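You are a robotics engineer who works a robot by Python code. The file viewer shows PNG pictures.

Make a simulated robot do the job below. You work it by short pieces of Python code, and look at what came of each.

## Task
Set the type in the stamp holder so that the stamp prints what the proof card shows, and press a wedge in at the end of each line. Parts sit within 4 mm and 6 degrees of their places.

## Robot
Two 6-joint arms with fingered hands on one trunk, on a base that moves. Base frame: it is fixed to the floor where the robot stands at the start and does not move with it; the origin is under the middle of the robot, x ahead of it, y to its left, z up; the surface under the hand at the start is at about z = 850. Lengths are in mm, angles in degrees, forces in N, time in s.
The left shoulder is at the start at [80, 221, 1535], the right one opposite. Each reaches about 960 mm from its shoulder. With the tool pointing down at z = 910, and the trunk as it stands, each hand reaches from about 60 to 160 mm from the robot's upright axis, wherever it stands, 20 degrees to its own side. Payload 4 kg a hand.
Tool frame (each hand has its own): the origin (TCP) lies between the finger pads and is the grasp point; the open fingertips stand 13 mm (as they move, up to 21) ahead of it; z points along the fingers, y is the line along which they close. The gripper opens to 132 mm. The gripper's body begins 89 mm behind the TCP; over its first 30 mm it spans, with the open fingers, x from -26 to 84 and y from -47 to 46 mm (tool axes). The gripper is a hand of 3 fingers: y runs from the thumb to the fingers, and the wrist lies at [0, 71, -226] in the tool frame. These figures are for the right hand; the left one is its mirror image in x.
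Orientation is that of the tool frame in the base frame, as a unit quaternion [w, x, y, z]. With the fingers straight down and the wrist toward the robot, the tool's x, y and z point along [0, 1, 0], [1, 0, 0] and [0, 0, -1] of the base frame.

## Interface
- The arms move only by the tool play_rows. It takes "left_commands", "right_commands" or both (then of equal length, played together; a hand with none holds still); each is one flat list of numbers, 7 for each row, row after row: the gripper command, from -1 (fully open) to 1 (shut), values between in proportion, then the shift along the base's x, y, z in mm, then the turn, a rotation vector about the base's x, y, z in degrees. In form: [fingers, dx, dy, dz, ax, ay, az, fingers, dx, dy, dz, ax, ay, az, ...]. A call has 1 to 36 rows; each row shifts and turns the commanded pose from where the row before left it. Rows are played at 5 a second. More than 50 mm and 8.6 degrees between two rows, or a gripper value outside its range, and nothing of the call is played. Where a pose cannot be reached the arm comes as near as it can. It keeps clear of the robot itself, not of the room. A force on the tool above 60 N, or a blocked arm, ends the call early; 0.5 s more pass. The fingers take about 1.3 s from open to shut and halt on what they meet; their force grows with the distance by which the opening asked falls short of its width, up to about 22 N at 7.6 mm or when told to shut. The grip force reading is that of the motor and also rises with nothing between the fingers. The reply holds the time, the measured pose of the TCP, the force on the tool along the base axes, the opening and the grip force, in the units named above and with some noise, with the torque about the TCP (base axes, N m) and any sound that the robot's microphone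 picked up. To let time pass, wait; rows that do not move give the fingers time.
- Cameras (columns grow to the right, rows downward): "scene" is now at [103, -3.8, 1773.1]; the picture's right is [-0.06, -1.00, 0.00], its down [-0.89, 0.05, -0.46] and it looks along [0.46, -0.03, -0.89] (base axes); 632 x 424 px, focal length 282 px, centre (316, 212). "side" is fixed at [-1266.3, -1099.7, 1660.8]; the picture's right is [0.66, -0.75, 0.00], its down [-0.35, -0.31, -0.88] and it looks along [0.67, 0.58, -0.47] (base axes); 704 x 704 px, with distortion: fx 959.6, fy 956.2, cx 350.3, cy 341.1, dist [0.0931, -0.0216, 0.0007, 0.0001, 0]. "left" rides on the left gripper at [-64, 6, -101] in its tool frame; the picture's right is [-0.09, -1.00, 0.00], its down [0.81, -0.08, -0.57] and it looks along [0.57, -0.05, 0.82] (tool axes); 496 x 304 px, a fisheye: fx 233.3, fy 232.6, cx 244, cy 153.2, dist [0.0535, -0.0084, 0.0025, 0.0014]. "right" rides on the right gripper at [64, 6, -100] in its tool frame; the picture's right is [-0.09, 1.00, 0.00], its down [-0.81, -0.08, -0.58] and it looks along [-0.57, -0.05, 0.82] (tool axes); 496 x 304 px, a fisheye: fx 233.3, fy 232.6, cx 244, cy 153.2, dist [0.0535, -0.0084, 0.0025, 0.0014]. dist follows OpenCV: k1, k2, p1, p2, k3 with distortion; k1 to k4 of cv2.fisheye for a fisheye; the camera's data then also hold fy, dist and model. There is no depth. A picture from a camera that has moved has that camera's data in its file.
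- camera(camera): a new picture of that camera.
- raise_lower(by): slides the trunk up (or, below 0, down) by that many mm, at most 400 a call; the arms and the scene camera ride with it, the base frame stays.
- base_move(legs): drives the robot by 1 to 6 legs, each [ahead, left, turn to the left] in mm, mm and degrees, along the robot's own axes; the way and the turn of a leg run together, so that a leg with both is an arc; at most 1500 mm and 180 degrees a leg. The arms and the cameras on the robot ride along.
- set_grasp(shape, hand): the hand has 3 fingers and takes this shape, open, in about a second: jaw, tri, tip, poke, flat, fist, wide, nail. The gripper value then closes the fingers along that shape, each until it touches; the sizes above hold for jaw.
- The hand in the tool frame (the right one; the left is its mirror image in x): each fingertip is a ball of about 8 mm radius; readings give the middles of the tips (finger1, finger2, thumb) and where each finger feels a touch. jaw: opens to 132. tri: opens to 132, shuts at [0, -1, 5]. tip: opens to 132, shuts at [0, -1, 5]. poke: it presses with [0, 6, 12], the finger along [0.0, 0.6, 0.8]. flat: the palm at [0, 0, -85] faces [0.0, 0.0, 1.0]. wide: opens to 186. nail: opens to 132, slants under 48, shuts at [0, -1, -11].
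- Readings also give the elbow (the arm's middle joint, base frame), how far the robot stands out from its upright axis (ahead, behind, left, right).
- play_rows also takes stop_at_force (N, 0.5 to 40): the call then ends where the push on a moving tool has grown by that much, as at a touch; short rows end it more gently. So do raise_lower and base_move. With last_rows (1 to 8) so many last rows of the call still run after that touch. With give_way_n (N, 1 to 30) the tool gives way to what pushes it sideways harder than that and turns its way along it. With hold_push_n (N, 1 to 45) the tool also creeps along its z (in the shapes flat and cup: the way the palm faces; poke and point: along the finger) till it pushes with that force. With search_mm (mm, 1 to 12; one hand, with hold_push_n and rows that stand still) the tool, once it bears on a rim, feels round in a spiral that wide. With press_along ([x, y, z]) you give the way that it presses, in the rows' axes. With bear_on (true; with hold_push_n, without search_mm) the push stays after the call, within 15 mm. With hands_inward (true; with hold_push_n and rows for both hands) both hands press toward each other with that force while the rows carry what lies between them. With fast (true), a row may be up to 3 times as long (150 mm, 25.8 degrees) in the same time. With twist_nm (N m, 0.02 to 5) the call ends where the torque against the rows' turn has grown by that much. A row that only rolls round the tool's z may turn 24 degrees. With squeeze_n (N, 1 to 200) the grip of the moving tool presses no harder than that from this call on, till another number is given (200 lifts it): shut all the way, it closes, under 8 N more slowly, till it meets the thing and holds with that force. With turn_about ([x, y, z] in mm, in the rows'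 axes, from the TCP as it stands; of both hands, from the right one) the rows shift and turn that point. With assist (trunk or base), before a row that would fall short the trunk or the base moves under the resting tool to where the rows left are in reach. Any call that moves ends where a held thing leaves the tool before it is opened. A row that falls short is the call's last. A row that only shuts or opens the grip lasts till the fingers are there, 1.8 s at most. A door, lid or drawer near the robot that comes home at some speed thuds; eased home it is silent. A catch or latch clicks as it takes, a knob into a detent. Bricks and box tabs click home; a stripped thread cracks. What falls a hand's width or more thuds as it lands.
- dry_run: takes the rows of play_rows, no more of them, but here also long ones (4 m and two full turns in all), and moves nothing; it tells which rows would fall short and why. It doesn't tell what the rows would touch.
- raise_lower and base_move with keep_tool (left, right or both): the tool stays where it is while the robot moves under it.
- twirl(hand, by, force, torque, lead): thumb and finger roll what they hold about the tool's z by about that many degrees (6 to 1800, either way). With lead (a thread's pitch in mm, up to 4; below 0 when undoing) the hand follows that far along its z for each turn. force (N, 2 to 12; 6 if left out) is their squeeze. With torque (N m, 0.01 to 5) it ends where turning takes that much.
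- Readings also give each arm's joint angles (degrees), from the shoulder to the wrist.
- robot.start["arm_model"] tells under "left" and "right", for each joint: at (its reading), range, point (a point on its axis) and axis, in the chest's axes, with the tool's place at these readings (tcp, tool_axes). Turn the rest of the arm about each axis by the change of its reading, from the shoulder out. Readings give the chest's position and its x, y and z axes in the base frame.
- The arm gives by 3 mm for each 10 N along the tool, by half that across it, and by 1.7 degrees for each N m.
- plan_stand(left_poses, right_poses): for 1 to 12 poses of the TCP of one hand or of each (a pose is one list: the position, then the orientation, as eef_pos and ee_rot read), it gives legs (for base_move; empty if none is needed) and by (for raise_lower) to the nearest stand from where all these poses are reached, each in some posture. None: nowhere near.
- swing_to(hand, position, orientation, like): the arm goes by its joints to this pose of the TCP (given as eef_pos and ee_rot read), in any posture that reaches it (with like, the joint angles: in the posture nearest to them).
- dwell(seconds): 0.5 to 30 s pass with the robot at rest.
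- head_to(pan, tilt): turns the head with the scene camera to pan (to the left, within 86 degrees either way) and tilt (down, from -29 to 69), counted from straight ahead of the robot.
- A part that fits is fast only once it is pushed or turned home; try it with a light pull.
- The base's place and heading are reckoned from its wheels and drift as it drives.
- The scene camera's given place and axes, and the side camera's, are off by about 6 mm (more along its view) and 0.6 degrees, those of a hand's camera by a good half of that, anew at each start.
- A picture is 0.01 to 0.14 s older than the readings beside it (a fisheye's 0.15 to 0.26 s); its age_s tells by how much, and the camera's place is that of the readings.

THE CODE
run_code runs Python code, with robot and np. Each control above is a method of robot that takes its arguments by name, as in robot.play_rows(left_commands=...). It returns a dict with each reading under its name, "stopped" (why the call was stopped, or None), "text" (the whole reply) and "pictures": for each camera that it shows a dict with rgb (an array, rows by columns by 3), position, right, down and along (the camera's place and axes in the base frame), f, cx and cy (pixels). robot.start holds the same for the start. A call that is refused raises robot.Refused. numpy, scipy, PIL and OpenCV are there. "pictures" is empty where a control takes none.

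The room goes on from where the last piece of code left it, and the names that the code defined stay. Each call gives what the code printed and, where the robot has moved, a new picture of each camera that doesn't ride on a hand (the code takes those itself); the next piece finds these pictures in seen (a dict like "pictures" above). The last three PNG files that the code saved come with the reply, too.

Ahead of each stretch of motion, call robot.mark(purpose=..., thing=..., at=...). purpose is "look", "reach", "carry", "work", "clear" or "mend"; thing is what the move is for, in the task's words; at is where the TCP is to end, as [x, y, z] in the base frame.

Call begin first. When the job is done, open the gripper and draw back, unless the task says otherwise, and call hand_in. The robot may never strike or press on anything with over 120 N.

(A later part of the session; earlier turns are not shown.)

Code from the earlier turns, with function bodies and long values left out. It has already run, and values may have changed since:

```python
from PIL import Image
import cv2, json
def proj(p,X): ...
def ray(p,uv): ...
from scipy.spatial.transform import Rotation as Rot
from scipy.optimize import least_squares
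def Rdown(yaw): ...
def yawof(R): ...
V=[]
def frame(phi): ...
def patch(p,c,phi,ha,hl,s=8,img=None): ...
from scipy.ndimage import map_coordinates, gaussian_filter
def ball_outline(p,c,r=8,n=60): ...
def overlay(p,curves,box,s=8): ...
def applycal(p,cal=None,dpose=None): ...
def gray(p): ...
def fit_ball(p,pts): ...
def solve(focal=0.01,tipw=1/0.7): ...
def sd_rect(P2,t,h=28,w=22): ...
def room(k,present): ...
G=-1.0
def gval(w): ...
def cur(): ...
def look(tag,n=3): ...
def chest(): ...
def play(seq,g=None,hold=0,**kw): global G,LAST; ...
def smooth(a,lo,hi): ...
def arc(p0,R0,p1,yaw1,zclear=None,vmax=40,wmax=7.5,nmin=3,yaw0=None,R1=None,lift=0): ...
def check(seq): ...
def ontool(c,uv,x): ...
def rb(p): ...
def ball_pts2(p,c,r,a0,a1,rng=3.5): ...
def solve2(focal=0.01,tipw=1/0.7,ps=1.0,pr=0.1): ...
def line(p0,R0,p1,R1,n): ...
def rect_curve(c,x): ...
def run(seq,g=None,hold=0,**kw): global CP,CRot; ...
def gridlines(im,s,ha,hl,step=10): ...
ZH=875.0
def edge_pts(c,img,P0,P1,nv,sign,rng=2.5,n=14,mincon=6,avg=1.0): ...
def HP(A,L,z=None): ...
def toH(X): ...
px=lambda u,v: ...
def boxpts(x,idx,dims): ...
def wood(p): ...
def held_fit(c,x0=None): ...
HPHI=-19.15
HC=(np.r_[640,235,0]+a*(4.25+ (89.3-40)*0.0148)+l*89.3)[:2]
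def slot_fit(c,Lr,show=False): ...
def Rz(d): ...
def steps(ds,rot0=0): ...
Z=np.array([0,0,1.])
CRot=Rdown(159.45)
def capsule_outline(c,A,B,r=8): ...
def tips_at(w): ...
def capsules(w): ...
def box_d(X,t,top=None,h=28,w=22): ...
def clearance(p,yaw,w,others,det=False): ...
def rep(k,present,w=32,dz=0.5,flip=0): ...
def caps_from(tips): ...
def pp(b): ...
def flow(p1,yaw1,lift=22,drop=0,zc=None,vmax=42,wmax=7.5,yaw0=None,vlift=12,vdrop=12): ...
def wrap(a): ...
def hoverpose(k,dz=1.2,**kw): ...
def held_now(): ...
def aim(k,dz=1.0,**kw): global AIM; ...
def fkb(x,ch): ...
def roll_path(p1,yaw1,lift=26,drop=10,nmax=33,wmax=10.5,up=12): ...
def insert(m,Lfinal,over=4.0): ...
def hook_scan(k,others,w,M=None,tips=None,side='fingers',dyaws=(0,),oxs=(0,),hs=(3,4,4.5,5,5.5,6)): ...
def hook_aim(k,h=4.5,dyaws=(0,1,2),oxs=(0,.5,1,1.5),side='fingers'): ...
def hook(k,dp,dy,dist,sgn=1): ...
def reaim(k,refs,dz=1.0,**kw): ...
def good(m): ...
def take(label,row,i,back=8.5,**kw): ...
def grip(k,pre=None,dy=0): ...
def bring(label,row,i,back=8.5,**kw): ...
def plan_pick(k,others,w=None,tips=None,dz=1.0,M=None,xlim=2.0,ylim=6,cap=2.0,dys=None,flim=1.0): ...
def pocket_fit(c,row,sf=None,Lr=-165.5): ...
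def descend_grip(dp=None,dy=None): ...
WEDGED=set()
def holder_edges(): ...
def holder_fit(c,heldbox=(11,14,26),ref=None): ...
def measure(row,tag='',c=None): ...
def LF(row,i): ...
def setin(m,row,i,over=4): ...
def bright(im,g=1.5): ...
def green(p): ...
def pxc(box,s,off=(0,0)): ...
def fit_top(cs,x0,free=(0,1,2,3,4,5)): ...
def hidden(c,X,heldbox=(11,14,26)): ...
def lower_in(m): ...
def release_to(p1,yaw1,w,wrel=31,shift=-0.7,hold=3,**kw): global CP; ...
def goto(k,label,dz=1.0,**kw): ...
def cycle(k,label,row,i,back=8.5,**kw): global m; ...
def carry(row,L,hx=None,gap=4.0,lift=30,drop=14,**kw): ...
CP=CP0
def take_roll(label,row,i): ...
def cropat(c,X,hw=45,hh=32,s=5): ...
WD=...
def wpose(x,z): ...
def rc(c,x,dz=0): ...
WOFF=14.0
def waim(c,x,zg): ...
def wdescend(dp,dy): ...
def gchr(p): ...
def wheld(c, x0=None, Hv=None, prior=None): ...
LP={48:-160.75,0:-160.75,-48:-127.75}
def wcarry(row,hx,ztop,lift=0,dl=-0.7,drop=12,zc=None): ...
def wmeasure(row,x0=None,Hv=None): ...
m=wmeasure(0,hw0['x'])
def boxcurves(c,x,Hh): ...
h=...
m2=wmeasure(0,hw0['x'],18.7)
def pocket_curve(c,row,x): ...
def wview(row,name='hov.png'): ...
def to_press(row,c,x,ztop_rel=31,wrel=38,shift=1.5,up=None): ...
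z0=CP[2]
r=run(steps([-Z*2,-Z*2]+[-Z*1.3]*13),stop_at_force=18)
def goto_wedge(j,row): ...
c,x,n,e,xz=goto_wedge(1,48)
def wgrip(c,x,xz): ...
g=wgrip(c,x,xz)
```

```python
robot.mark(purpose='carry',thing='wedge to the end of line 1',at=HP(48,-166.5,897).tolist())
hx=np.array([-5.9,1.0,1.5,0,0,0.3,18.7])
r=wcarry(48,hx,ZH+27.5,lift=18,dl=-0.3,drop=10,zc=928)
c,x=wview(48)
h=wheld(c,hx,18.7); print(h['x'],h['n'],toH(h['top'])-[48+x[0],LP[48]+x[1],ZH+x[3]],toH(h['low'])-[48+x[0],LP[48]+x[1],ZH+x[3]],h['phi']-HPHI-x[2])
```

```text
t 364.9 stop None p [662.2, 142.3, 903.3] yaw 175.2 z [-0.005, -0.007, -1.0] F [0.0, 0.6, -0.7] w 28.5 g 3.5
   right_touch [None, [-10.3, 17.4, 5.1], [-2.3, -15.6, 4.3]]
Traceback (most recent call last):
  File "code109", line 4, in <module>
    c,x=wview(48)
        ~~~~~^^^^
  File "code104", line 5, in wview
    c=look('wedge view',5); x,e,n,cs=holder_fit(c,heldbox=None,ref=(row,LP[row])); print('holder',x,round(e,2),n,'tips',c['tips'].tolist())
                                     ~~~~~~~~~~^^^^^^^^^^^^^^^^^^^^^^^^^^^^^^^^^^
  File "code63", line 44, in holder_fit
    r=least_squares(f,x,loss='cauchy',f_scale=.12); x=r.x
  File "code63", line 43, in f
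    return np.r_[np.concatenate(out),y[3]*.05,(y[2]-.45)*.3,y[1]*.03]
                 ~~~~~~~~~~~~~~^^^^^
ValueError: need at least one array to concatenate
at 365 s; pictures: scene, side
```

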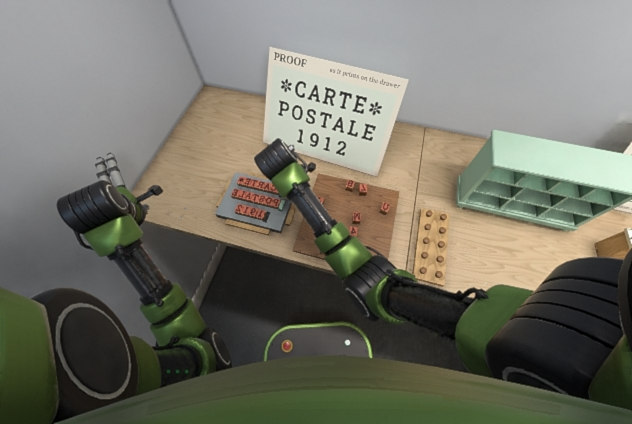

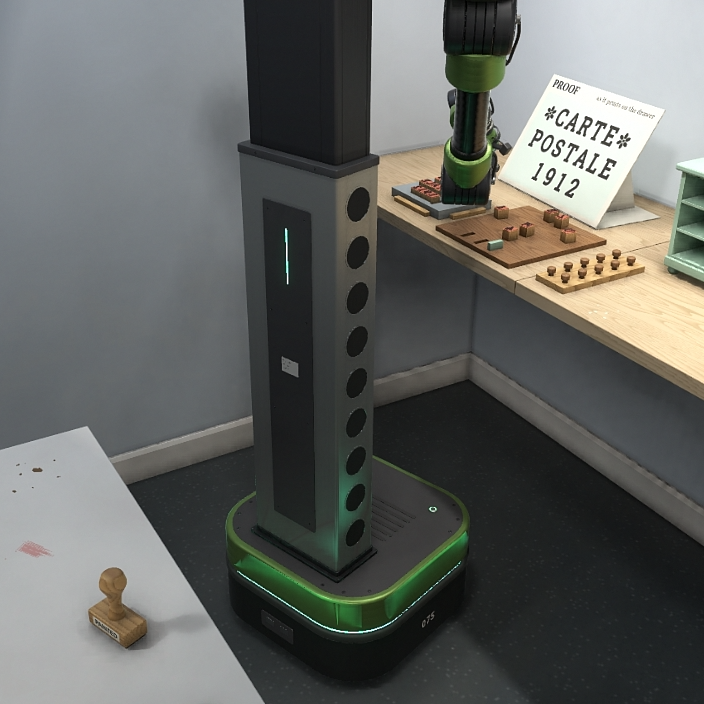

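```python
c=look('wedge over 48',6); c48=c
i2=np.clip(255*(c['rgb']/160.)**.7,0,255).astype(np.uint8)
Image.fromarray(i2[40:240,120:400]).resize((1400,1000),Image.BICUBIC).save('hov.png')
# outer edges of the holder from the pictures over line 2
a,l=frame(HPHI)
for mm in (m,m2):
    cc=mm['c']; x=mm['sf'][0]
    def MM(A,L):
        th=np.radians(x[2]); dA,dL=A-0,L-LP[0]
        return np.r_[HC,ZH+x[3]]+a*(A+x[0]-th*dL)+l*(L+x[1]+th*dA)
    def inv(X):
        h=toH(X); th=np.radians(x[2]); A=h[...,0]-x[0]; L=h[...,1]-x[1]; return np.c_[A+th*(L-LP[0]),L-th*A]
    E=edge_pts(cc,gray(cc),MM(5,-182),MM(75,-182),l,1,3,15,avg=.6); print('right',inv(E).round(1).tolist())
    im=patch(cc,MM(40,-150),HPHI+x[2],55,45,8).copy()
Image.fromarray(np.clip(255*(im/160.)**.7,0,255).astype(np.uint8)).save('set.png')
```

```text
right [[5.0, -181.7], [10.0, -181.4], [15.0, -181.6], [20.0, -181.4], [25.0, -181.7], [30.0, -181.4], [35.0, -181.5], [40.0, -181.2], [45.0, -181.6], [50.0, -181.5], [55.0, -181.3], [60.0, -181.5], [65.0, -181.4], [70.0, -181.3], [75.0, -181.3]]
right [[5.0, -181.6], [10.0, -181.4], [15.0, -181.3], [20.0, -181.3], [25.0, -181.4], [30.0, -181.4], [35.0, -181.3], [40.0, -181.4], [45.0, -181.4], [50.0, -181.4], [55.0, -181.3], [60.0, -181.4], [65.0, -181.4], [70.0, -181.5], [75.0, -181.6]]
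at 365 s; pictures: hov.png, set.png
```

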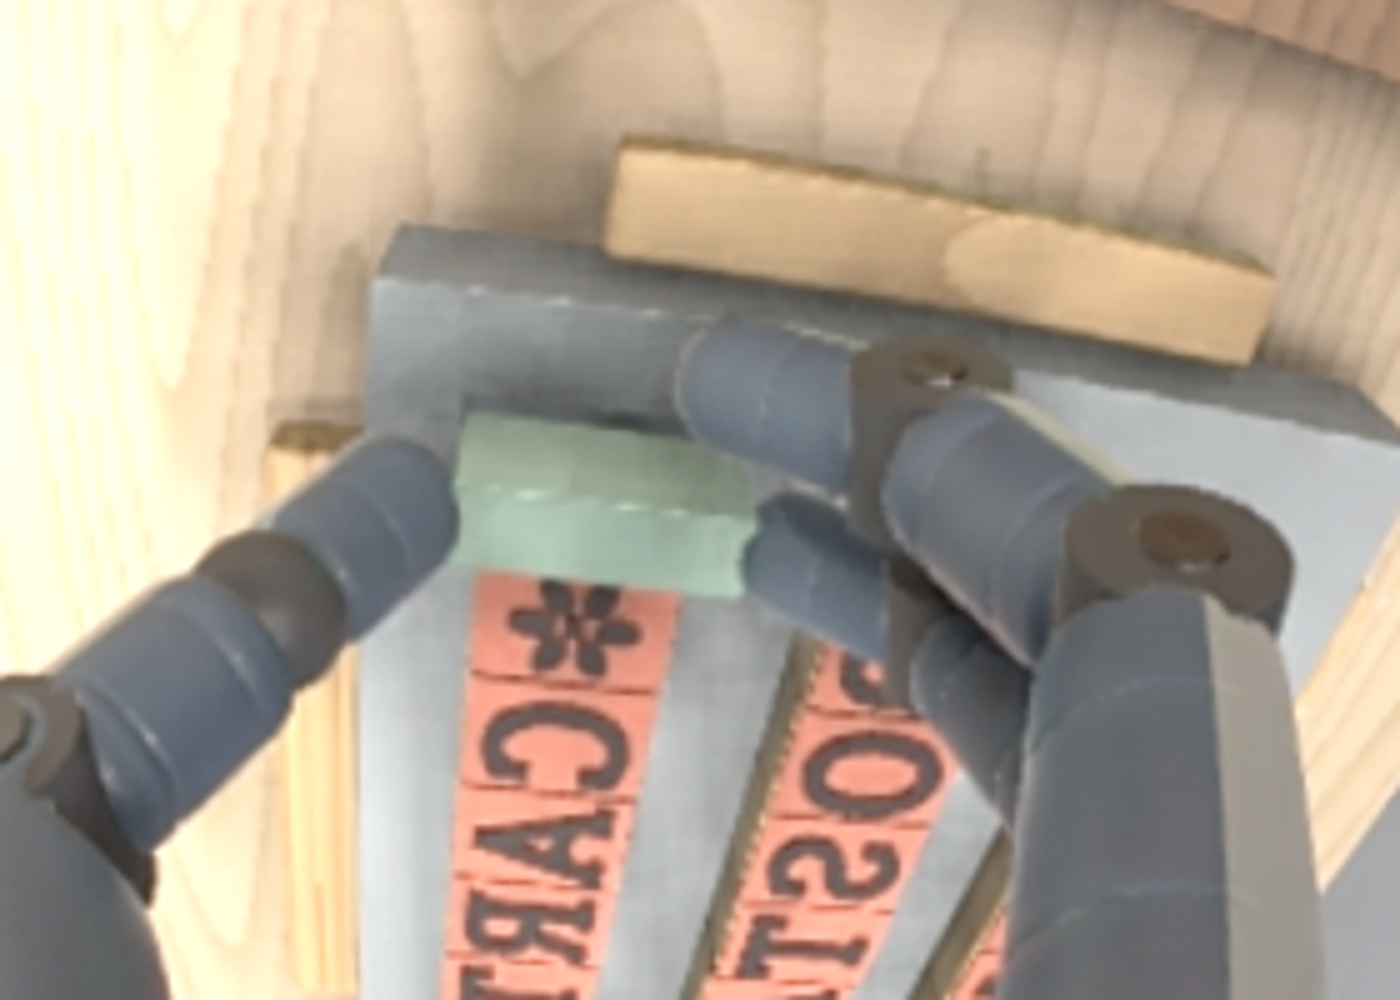

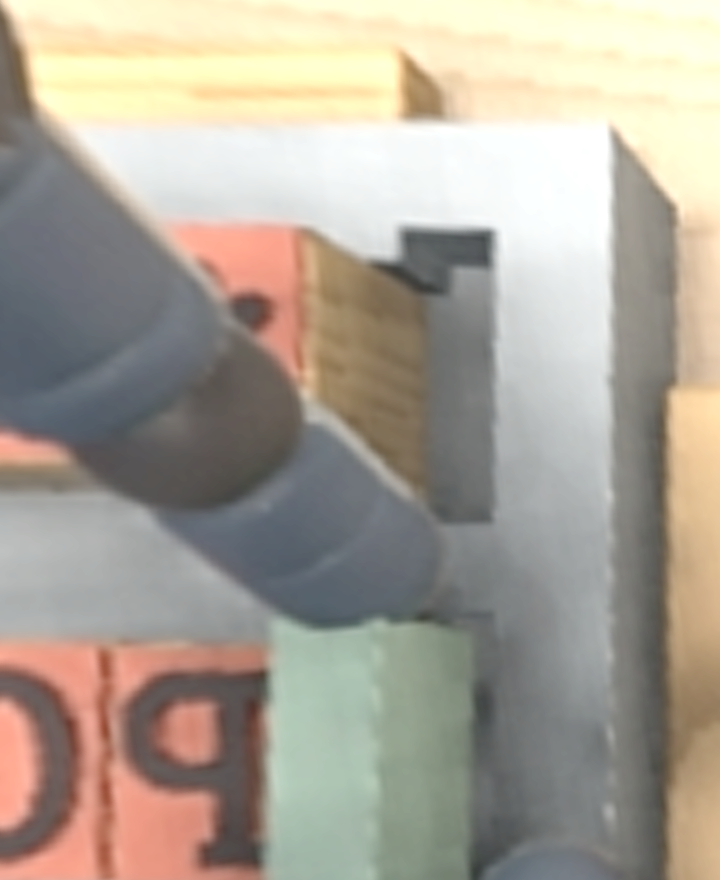

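```python
def bchr(p):
    if 'bchr' not in p:
        a=p['rgb'].astype(float); p['bchr']=gaussian_filter(a[...,0]-a[...,2],0.3)
    return p['bchr']
OUT=dict(far=79.7,near=-79.7,right=-181.4)
def outer_pts(c,x,row,rng):
    a,l=frame(HPHI); ref=np.array([row,LP[row]])
    def M(x,Q):
        Q=np.asarray(Q,float); d=Q-ref; th=np.radians(x[2])
        return np.r_[HC,ZH+x[3]]+(Q[0]+x[0]-th*d[1])*a+(Q[1]+x[1]+th*d[0])*l
    Es=[('far',(OUT['far'],-179),(OUT['far'],-90),a,red_,1,8),('near',(OUT['near'],-179),(OUT['near'],-90),-a,bchr,1,10),('right',(77,OUT['right']),(-77,OUT['right']),l,gray,1,6)]
    ob=[]
    for nm,A,B,N,ch,sg,mc in Es:
        if nm=='far': ch=bchr; mc=10
        E=edge_pts(c,ch(c),M(x,A),M(x,B),N,sg,rng,30,mc,.6)
        if len(E): E=E[~hidden(c,E,None)]
        if len(E)>1: ob.append((nm,A,B,ray(c,proj(c,E)),E))
    return M,ob
red_=None
def outer_fit(c,row):
    x=np.array([0,0,.3,-1.])
    for rng in (3.5,2.):
        M,ob=outer_pts(c,x,row,rng)
        def f(y):
            out=[]
            for nm,A,B,d,E in ob:
                nn=np.cross(M(y,A)-c['position'],M(y,B)-c['position']); out.append(d@nn/np.linalg.norm(nn)*233*.6)
            return np.r_[np.concatenate(out),(y[3]+1)*.05,(y[2]-.3)*.3]
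        r=least_squares(f,x,loss='cauchy',f_scale=.15); x=r.x
    return x,np.median(np.abs(r.fun)),{o[0]:len(o[3]) for o in ob}
for mm in (m,m2): print(mm['sf'][0],outer_fit(mm['c'],0))
def wrect(c,x,row,name='hov.png'):
    C=HP(row+x[0],LP[row]+x[1],ZH+x[3]); im=patch(c,C,HPHI+x[2],32,24,14).astype(float); im=np.clip(255*(im/130.)**.8,0,255).astype(np.uint8).copy()
    cv2.rectangle(im,(int((24-6.15)*14),int((32-18.5)*14)),(int((24+6.15)*14),int((32+18.5)*14)),(255,255,0),1)
    print('cam',toH(c['position'])-toH(C),'tcp',toH(c['tcp'])-toH(C))
    i2=np.clip(255*(c['rgb']/140.)**.7,0,255).astype(np.uint8); i2=np.array(Image.fromarray(i2[60:220,150:330]).resize((1008,896),Image.BICUBIC))
    Image.fromarray(np.hstack([im,i2])).save(name)
c=c48; x,e,n=outer_fit(c,48); print(x,e,n); x48=x; wrect(c,x,48)
h=wheld(c,hx,18.7); print(h['x'],h['n'],toH(h['top'])-[48+x[0],LP[48]+x[1],ZH+x[3]],toH(h['low'])-[48+x[0],LP[48]+x[1],ZH+x[3]],h['phi']-HPHI-x[2])
```

```text
[-0.65 -0.77  0.2  -1.81] (array([-0.69, -0.83,  0.3 , -1.84]), np.float64(0.05078555540731837), {'far': 21, 'near': 3, 'right': 26})
[ 0.12 -0.17  0.43 -1.05] (array([-0.08, -0.37,  0.31, -0.49]), np.float64(0.0502808164232297), {'far': 20, 'near': 3, 'right': 21})
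[-0.2  -0.7   0.04  0.97] 0.06643677590100389 {'far': 15, 'near': 11, 'right': 22}
cam [  9.49 -74.57 137.8 ] tcp [ 1.2  -6.66 28.33]
[-4.18  0.12  0.78  0.06 -1.08  0.38 18.75] [13, 14, 12, 5, 5, 3] [ 0.05 -2.65 27.52] [-0.   -2.43  8.77] -0.017863976924194898
at 365 s; pictures: hov.png
```

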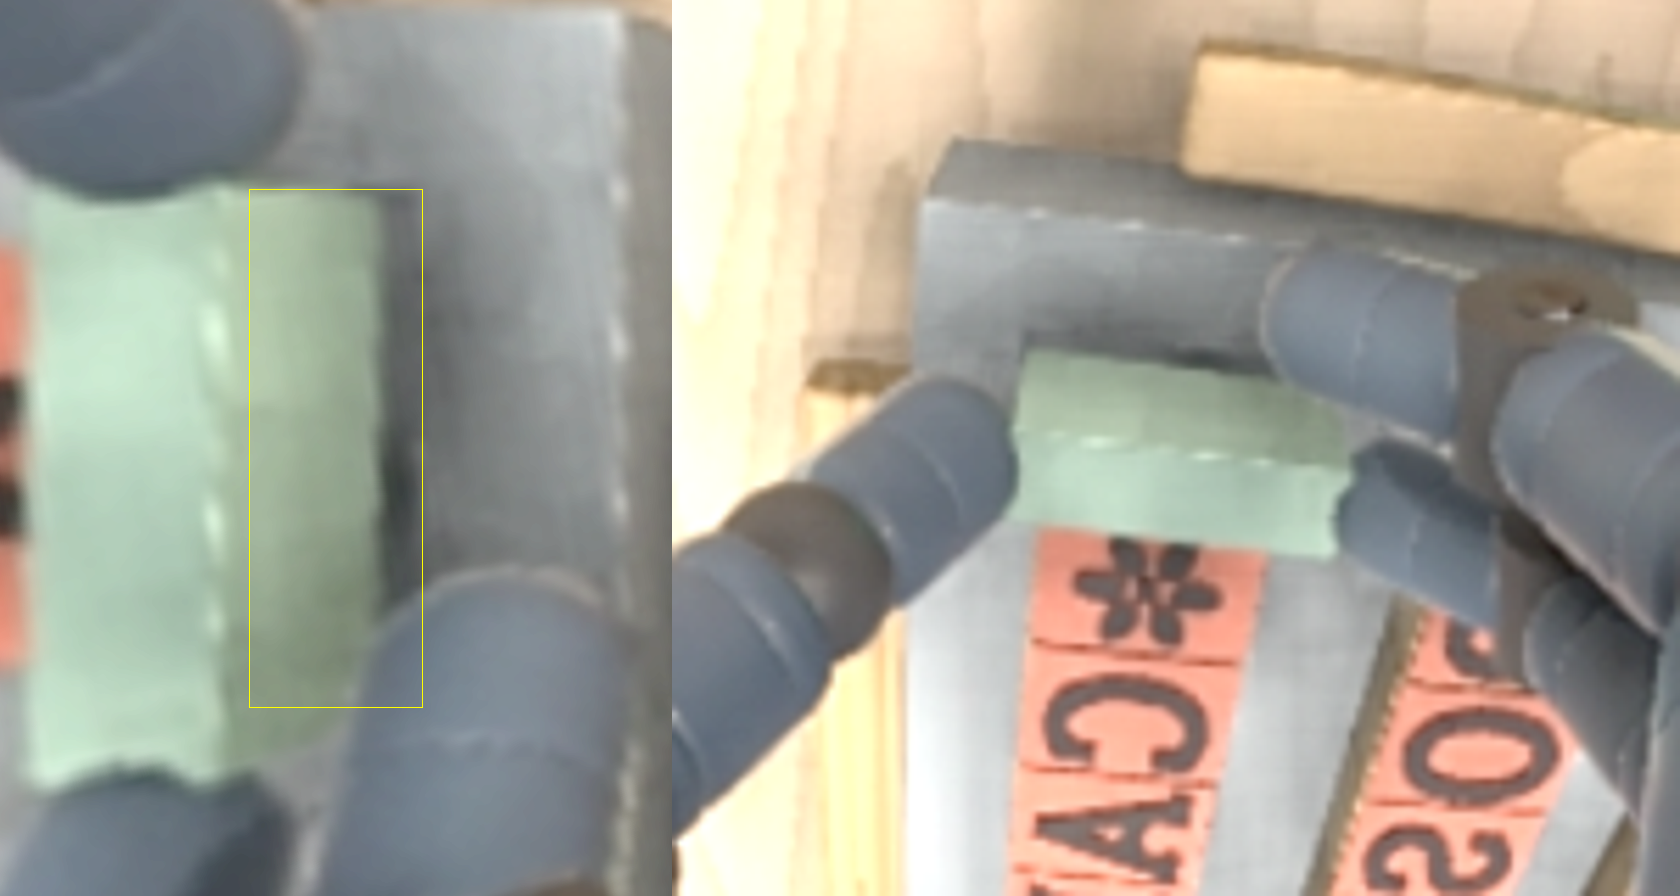

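```python
a,l=frame(HPHI); print(toH(c48['tcp']),toH(CP))
r=run(steps([l*1.6+a*0.2-Z*0.7]),hold=2)
def wstate(row,hx):
    c=look('wedge state',6); x,e,n=outer_fit(c,row); print('holder',x,round(e,2),n,'tips',c['tips'].tolist()); wrect(c,x,row)
    h=wheld(c,hx,18.7); o=np.array([row+x[0],LP[row]+x[1],ZH+x[3]]); print(h['x'],h['n'],'top',toH(h['top'])-o,'low',toH(h['low'])-o,'dphi',h['phi']-HPHI-x[2])
    return c,x,h,toH(h['top'])-o,toH(h['low'])-o
hx=np.array([-4.9,0.3,1.8,0,0,0.3,18.7])
c,x,h,tp,lw=wstate(48,hx)
```

```text
[  49.01 -168.11  904.29] [  50.05 -166.51  904.  ]
t 365.6 stop None p [664.7, 143.4, 901.9] yaw 175.2 z [-0.005, -0.007, -1.0] F [0.0, 0.2, -0.4] w 28.6 g 3.9
   right_touch [None, [-9.6, 17.9, 5.5], [-2.5, -15.4, 3.8]]
holder [ 0.9  -0.18  0.09 -0.23] 0.05 {'far': 15, 'near': 11, 'right': 22} tips [[11.5, 18.9, 4.5], [-11.8, 24.0, 4.9], [0.0, -22.9, 4.2]]
cam [  9.9  -73.61 137.1 ] tcp [ 1.48 -5.75 27.61]
[-3.84  0.7  -0.09  1.02 -1.12  1.56 18.75] [13, 14, 12, 5, 5, 3] top [-0.15 -2.2  27.68] low [ 0.1  -1.97  8.93] dphi -1.1911025641080415
at 366 s; pictures: scene, side, hov.png
```

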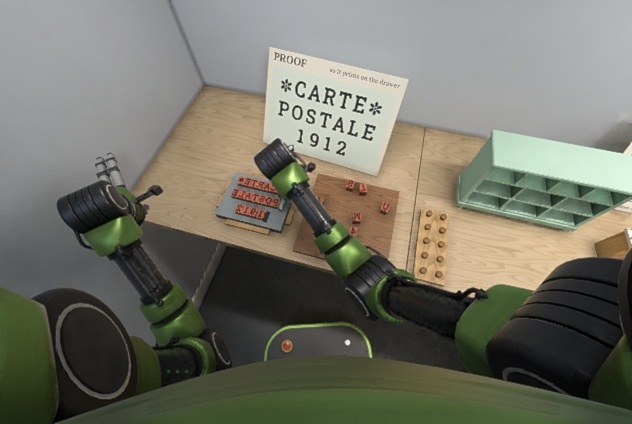

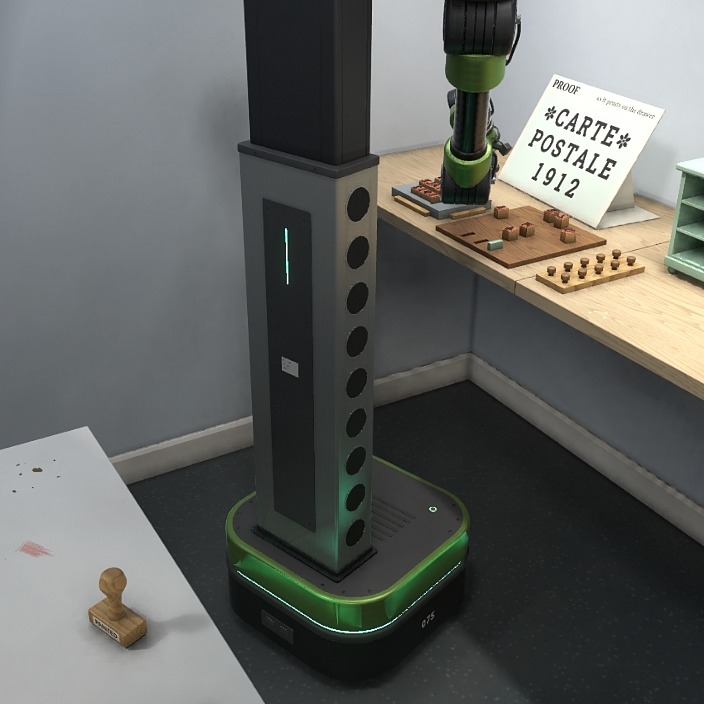

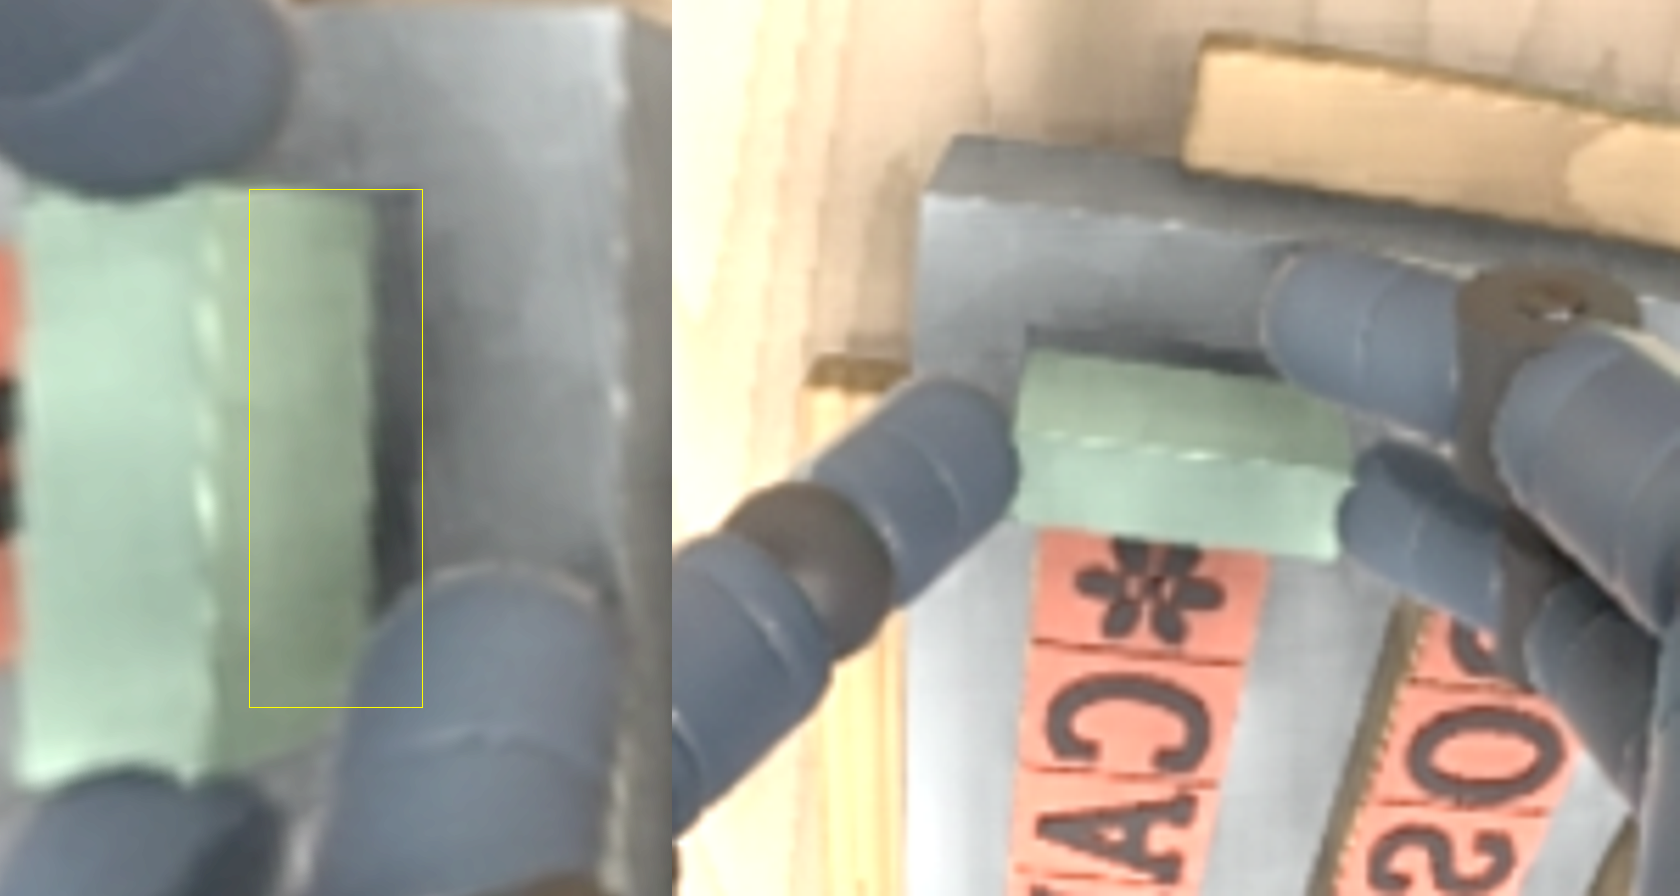

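```python
a,l=frame(HPHI); z0=CP[2]
r=run(steps([l*1.0-Z*0.4]+[-Z*1.15]*5),stop_at_force=2.5,hold=2); print('went',z0-CP[2])
c,x,h,tp,lw=wstate(48,hx)
```

```text
t 367.4 stop None p [664.7, 146.4, 896.9] yaw 175.2 z [-0.005, -0.007, -1.0] F [0.3, -0.4, -0.2] w 28.6 g 3.5
   right_touch [None, [-10.3, 18.4, 4.5], [-2.1, -16.5, 3.7]]
went 6.149999999999864
holder [-0.36 -0.38 -0.08 -0.45] 0.07 {'far': 15, 'near': 13, 'right': 23} tips [[11.5, 18.9, 4.5], [-11.8, 24.0, 4.9], [0.0, -22.9, 4.2]]
cam [  9.64 -71.17 131.72] tcp [ 1.43 -3.46 22.12]
[-3.14  0.37 -0.9  -1.56 -1.17  0.05 18.72] [13, 14, 12, 5, 5, 3] top [ 0.29 -0.5  23.  ] low [-0.28 -0.29  4.29] dphi 0.37498254268917863
at 367 s; pictures: scene, side, hov.png
```

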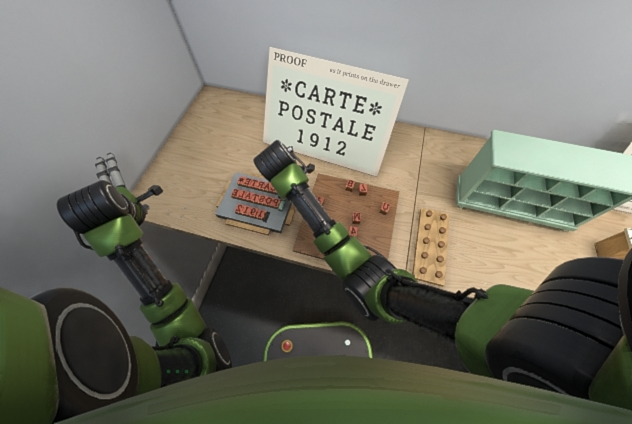

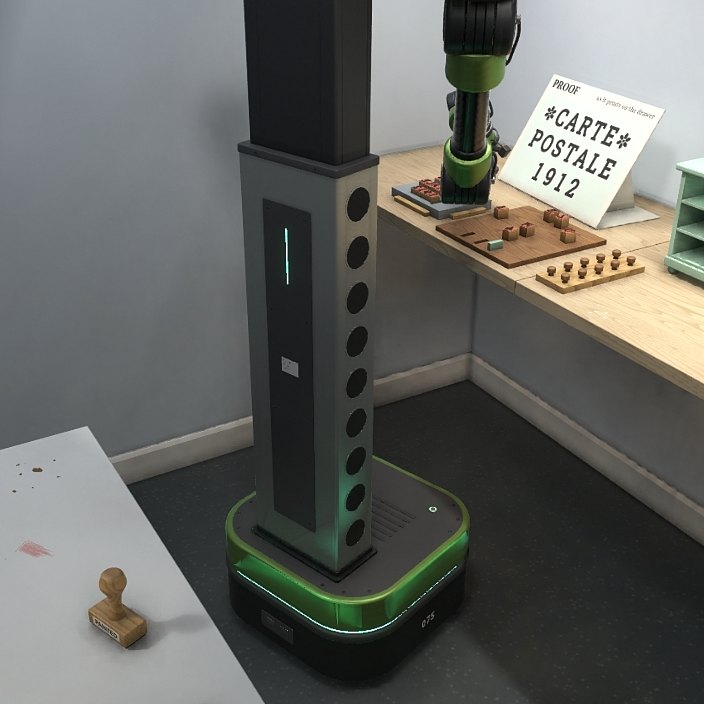

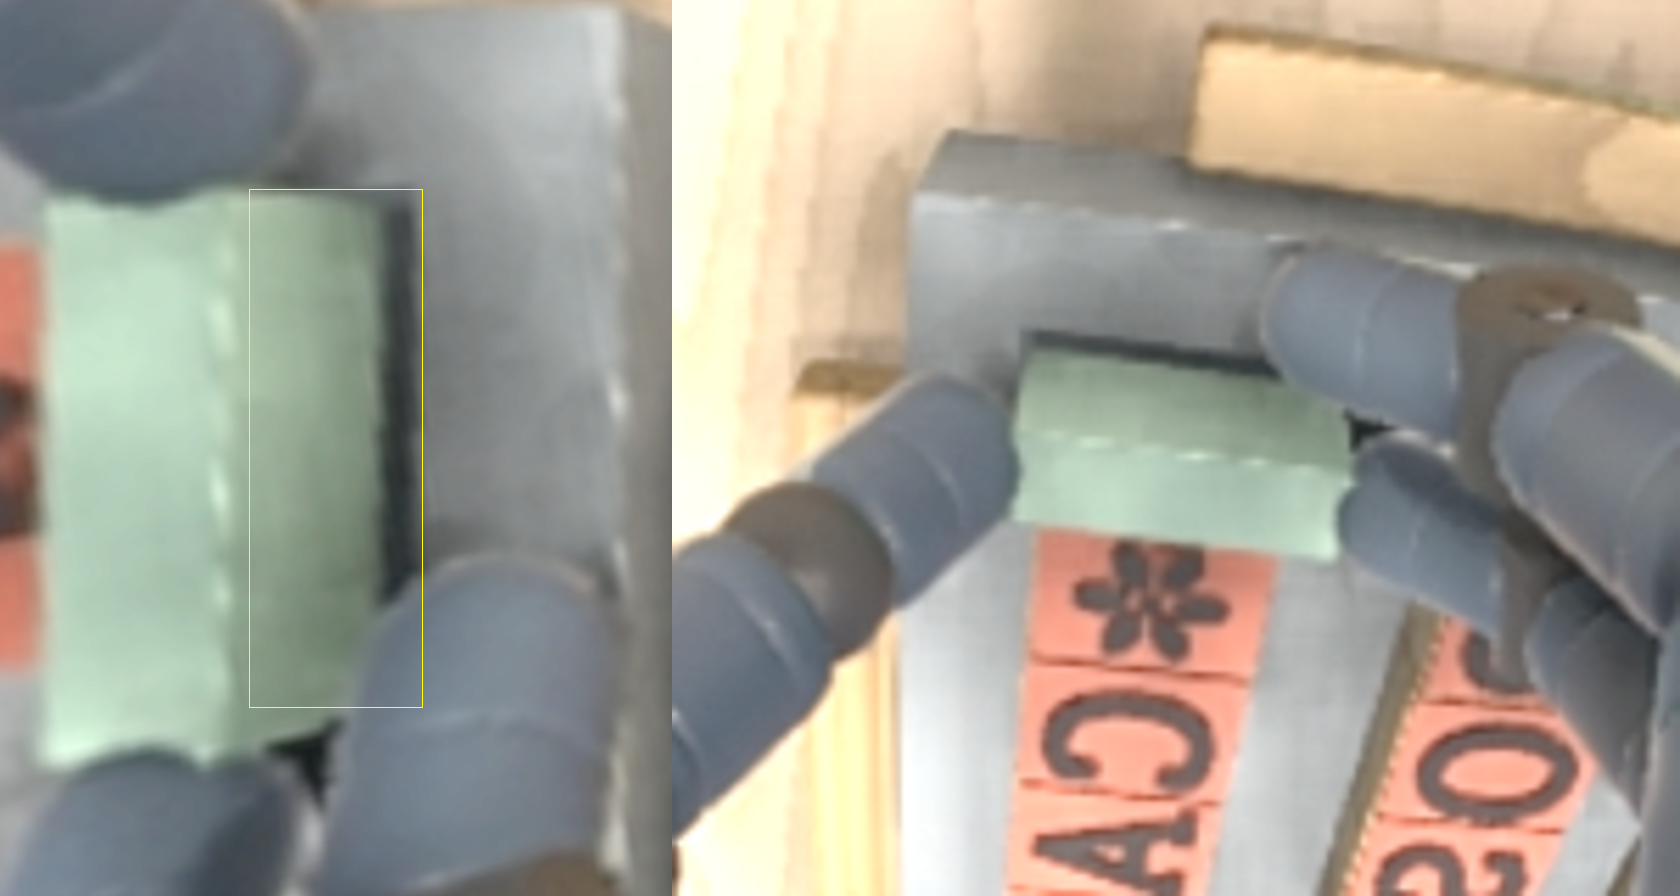

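```python
r=run(steps([-Z*1.0,-Z*1.0]),stop_at_force=2.5)
if not r['stopped']:
    r=run(steps([Z*0]),gval(38),hold=3)
c=look('released',5); x,e,n=outer_fit(c,48); print(x,e,n,c['tips'].tolist()); wrect(c,x,48)
```

```text
t 368.1 stop None p [664.8, 146.4, 896.4] yaw 175.2 z [-0.005, -0.007, -1.0] F [-0.1, -0.3, 2.6] w 28.7 g 4.1
   right_touch [None, [-12.2, 21.7, 7.5], [-1.7, -17.6, 3.8]]
t 370.1 stop None p [665.1, 145.2, 896.6] yaw 175.5 z [-0.006, -0.005, -1.0] F [5.0, 0.2, 3.1] w 36.4 g 0.0
   right_touch [None, [-15.6, 30.6, 10.0], None]
[-0.81 -0.26  0.07  0.73] 0.07710787113075535 {'far': 19, 'near': 9, 'right': 21} [[11.4, 23.7, 5.2], [-12.1, 25.7, 4.9], [-0.3, -27.8, 4.1]]
cam [ 11.64 -71.13 130.72] tcp [ 2.92 -2.99 21.43]
at 370 s; pictures: scene, side, hov.png
```

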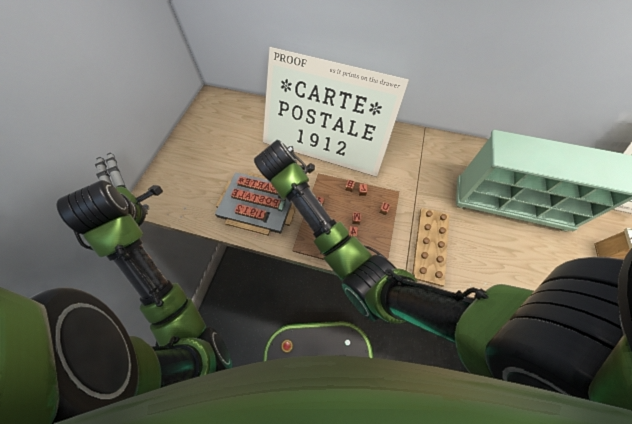

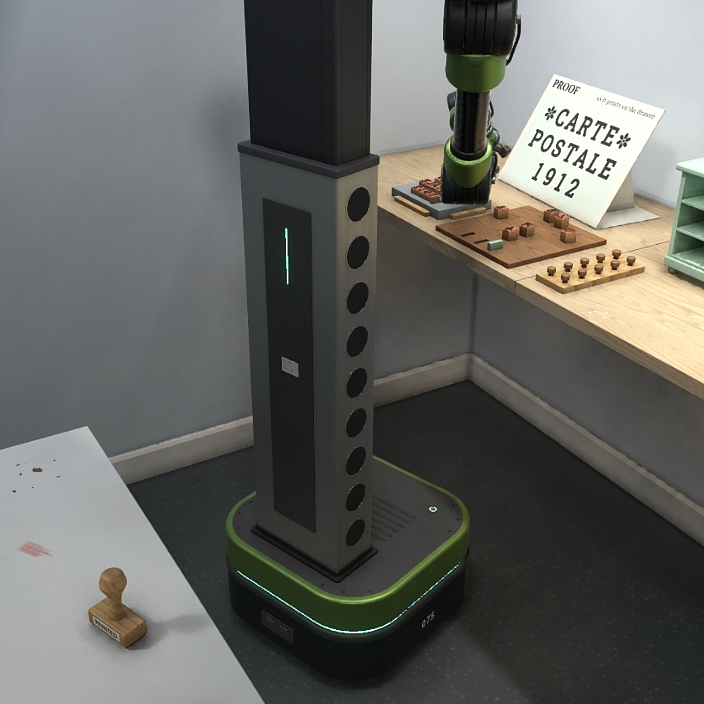

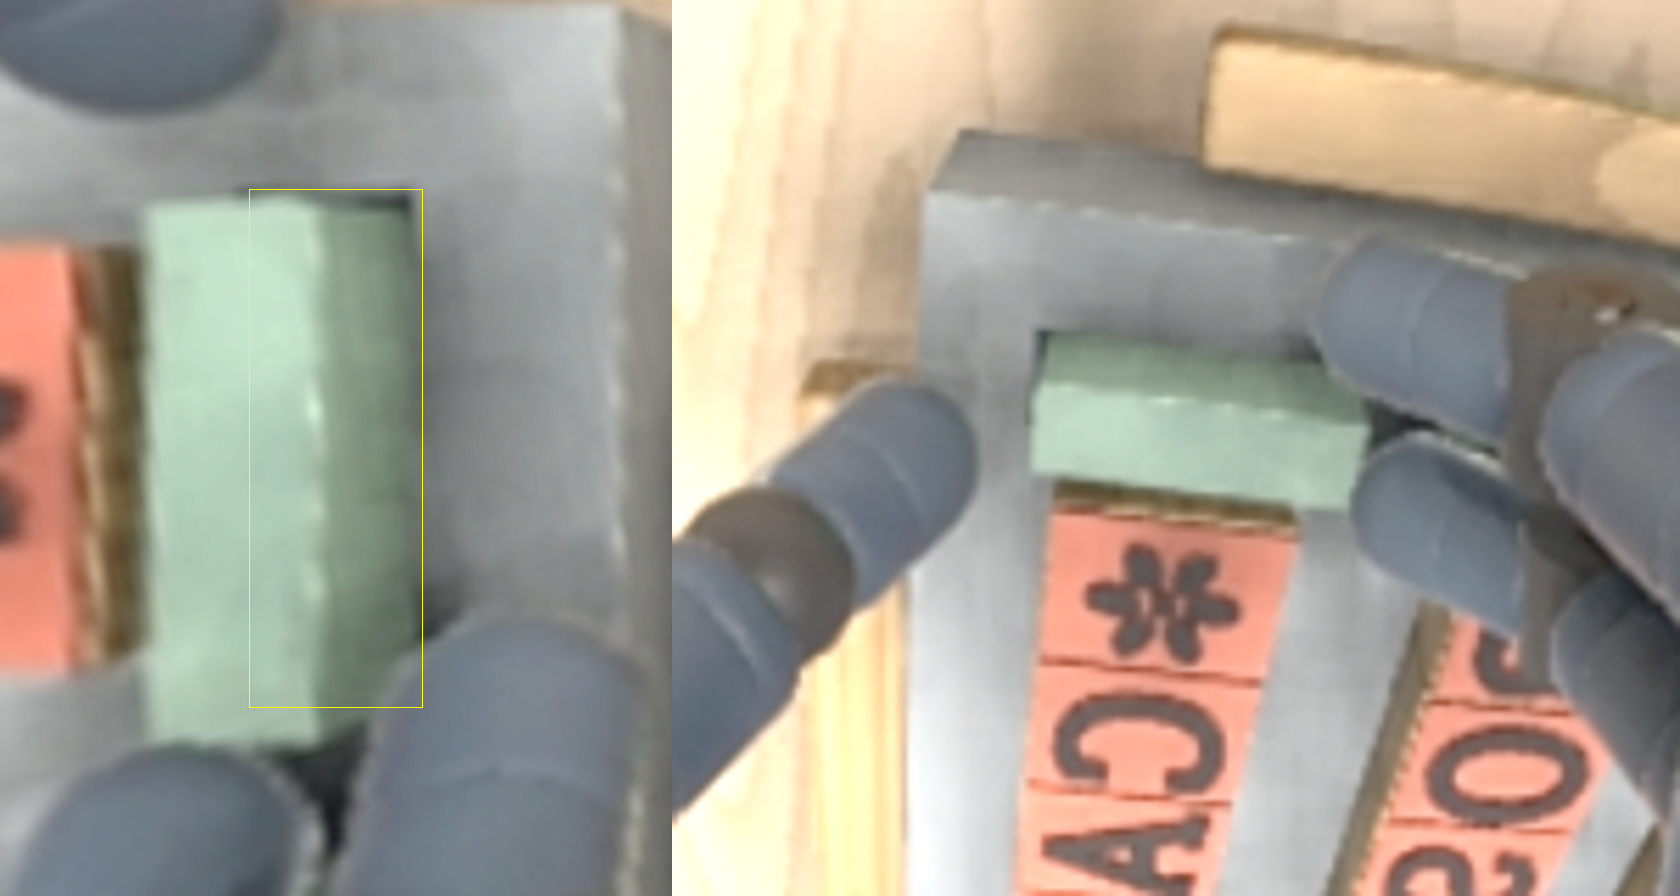

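```python
WEDGED.add(48)
def to_press2(row,c,x,shift=-0.8,ztop_rel=31.5):
    a,l=frame(HPHI); C=HP(row+x[0],LP[row]+x[1],ZH+x[3]); off=CP-c['tcp']
    yaw=HPHI+0.3+180+26.0; R1=Rdown(yaw); p1=C-l*0.3-R1@np.array([-6.2,-0.8,0])+Z*ztop_rel+off
    p0=CP.copy(); R0=CRot; ps=p0+R0[:,1]*shift; h=max(p1[2]-p0[2],6); p1[2]=p0[2]+h
    rv=Rot.from_matrix(R1@R0.T).as_rotvec(); Rr=lambda s:Rot.from_rotvec(rv*s).as_matrix()@R0
    seq=[(p0,R0),(ps+Z*h*.3,R0),(ps+Z*h*.7,R0),(ps+Z*h,Rr(.1))]
    for s in (.45,.8,1.): seq.append((ps+Z*h+(p1-ps-Z*h)*s,Rr(s)))
    assert check(seq)[0]>0.5,check(seq)
    robot.mark(purpose='work',thing=f'press the wedge of line {2-row//48} home',at=(p1-Z*6).tolist())
    return run(seq,[G]*4+[gval(20),gval(8)],hold=2)
def press(row):
    c=look('over wedge',4); x,e,n=outer_fit(c,row); C=HP(row+x[0],LP[row]+x[1],ZH+x[3])
    T=np.array([toH(c['tcp']+c['R']@t)-toH(C) for t in c['tips']]); print('tips over pocket',T.round(1).tolist(),x,n)
    mid=(T[1]+T[2])/2
    if np.abs(mid[:2]).max()>3.5 or mid[2]<22: wrect(c,x,row); return None
    a,l=frame(HPHI); z0=CP[2]
    r=run(steps([-Z*2-a*mid[0]*.7-l*(mid[1]+.3)*.7,-Z*2]+[-Z*1.3]*13),stop_at_force=18); print('went',z0-CP[2],'heard',r.get('heard'))
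    c=look('pressed',4); x,e,n=outer_fit(c,row); wrect(c,x,row); return r
r=to_press2(48,c,x); r=press(48)
```

```text
t 372.4 stop None p [663.7, 141.9, 906.0] yaw -172.8 z [-0.008, -0.003, -1.0] F [-0.1, 0.3, 0.2] w 8.3 g 0.1
tips over pocket [[-4.2, -23.3, 25.3], [-14.0, -1.0, 25.4], [11.6, -1.4, 26.3]] [ 0.11 -0.08 -0.03 -0.71] {'far': 13, 'near': 6, 'right': 12}
t 375.8 stop stopped in row 15 (right hand): the force on the tool changed by as much as was asked; the commanded pose now lies on the row's line, as far along as the tool got p [666.4, 143.7, 897.8] yaw -172.7 z [0.006, 0.0, -1.0] F [-0.3, -0.4, 2.9] w 7.6 g 5.4
   right_touch [None, [-11.0, 3.5, 11.4], [-1.8, -5.6, 11.0]]
   heard snap
went 7.418371697166094 heard snap
cam [ 25.66 -70.35 131.42] tcp [ 3.98 -4.6  22.47]
at 376 s; pictures: scene, side, hov.png
```

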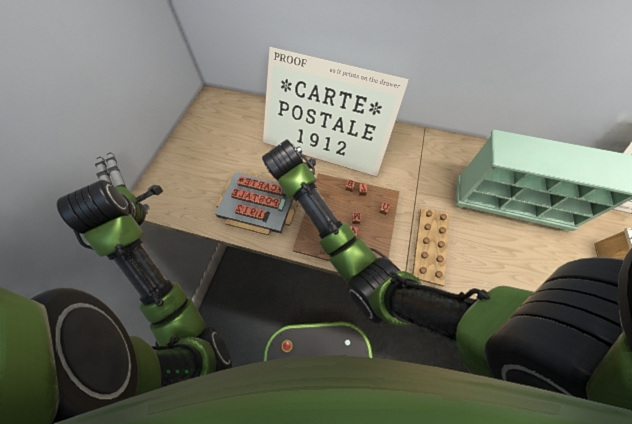

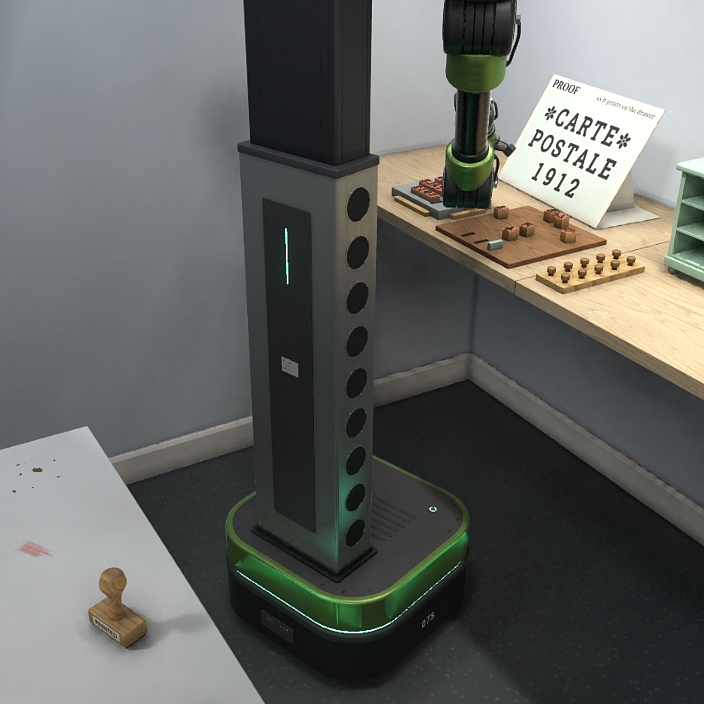

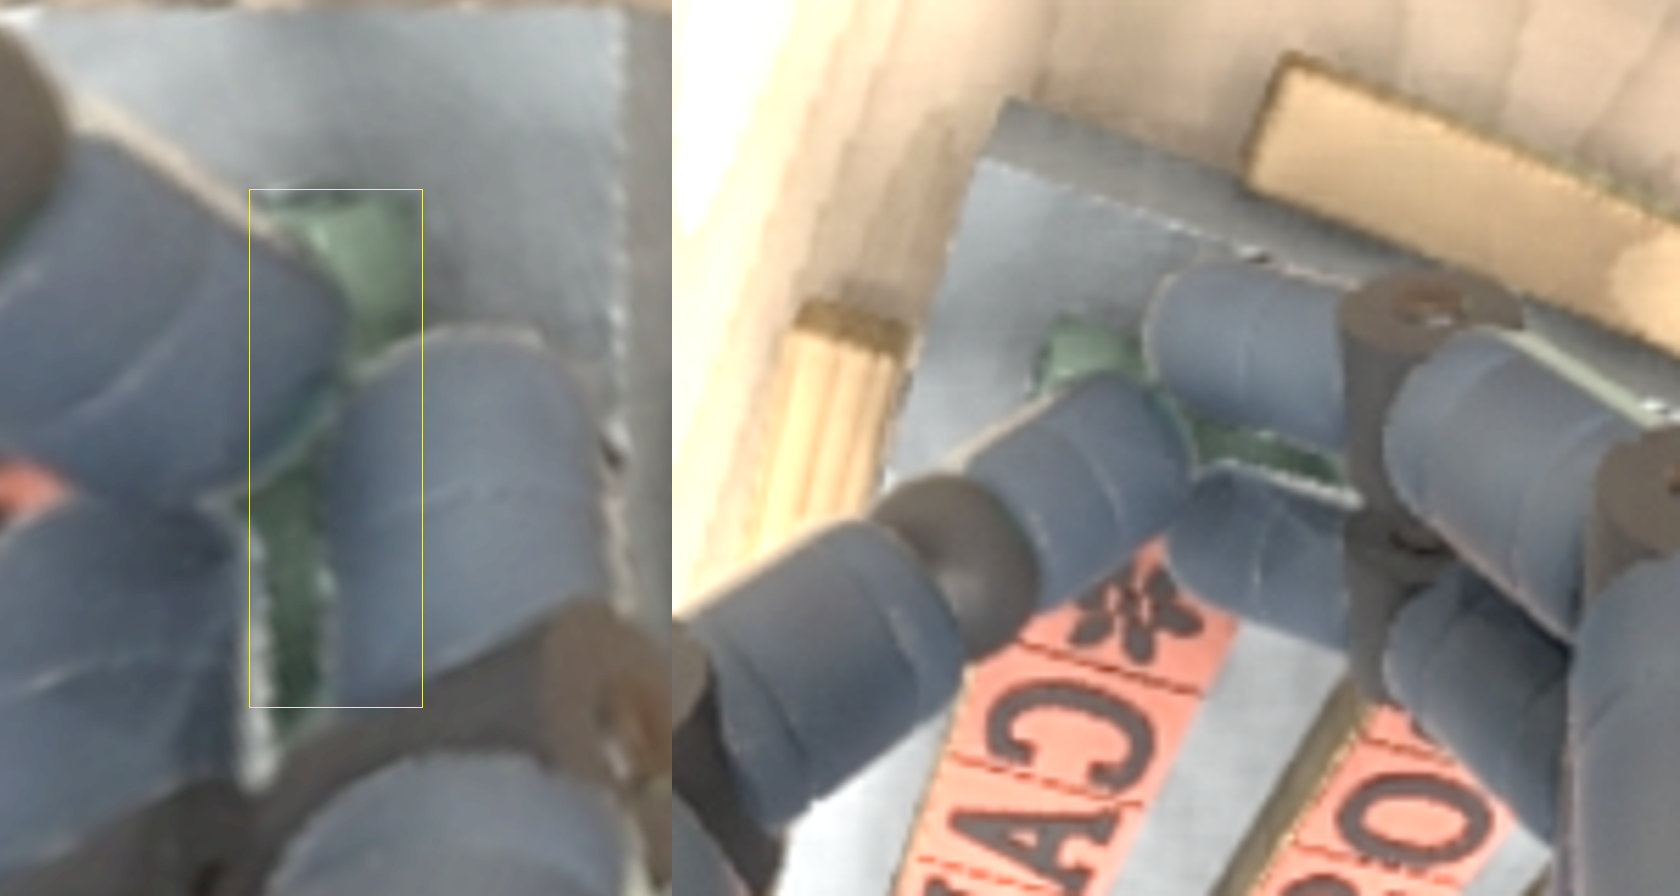

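```python
cc=[applycal(p) for p in V if p.get('tag')=='hover w1'][-1]
x2,n2,e2=fit_top([cc],[447.5,-51,-18.7,35.3,11,878.3],free=(0,1,2)); print(x2,n2,e2)
if sum(n2[0])>30 and np.abs(x2[:2]-[447.5,-51]).max()<4: WD[2][:2]=0.5*(x2[:2]+[447.5,-51])
c,x,n,e,xz=goto_wedge(2,-48); dp,dy=waim(c,x,880.5)
```

```text
[448.21 -49.97 -19.    35.3   11.   878.3 ] [[12, 12, 0, 12]] 0.047103576743394715
t 378.7 stop None p [444.5, -57.8, 900.6] yaw 175.2 z [-0.007, -0.007, -1.0] F [0.3, -0.4, 1.0] w 45.3 g 0.0
[448.37 -47.06 -18.85  35.3   11.   879.5 ] [[12, 12, 12, 12]] 0.07913258662501299 zfree [448.36 -47.09 -18.85  35.3   11.   879.54] [[11.9, 31.4, 4.8], [-12.5, 32.0, 4.7], [-0.2, -32.5, 4.1]] [-2.43 -0.72 -1.14]
dp [  2.93   4.15 -20.93] dy -0.19709013582524904
at 379 s; pictures: scene, side, aim.png
```

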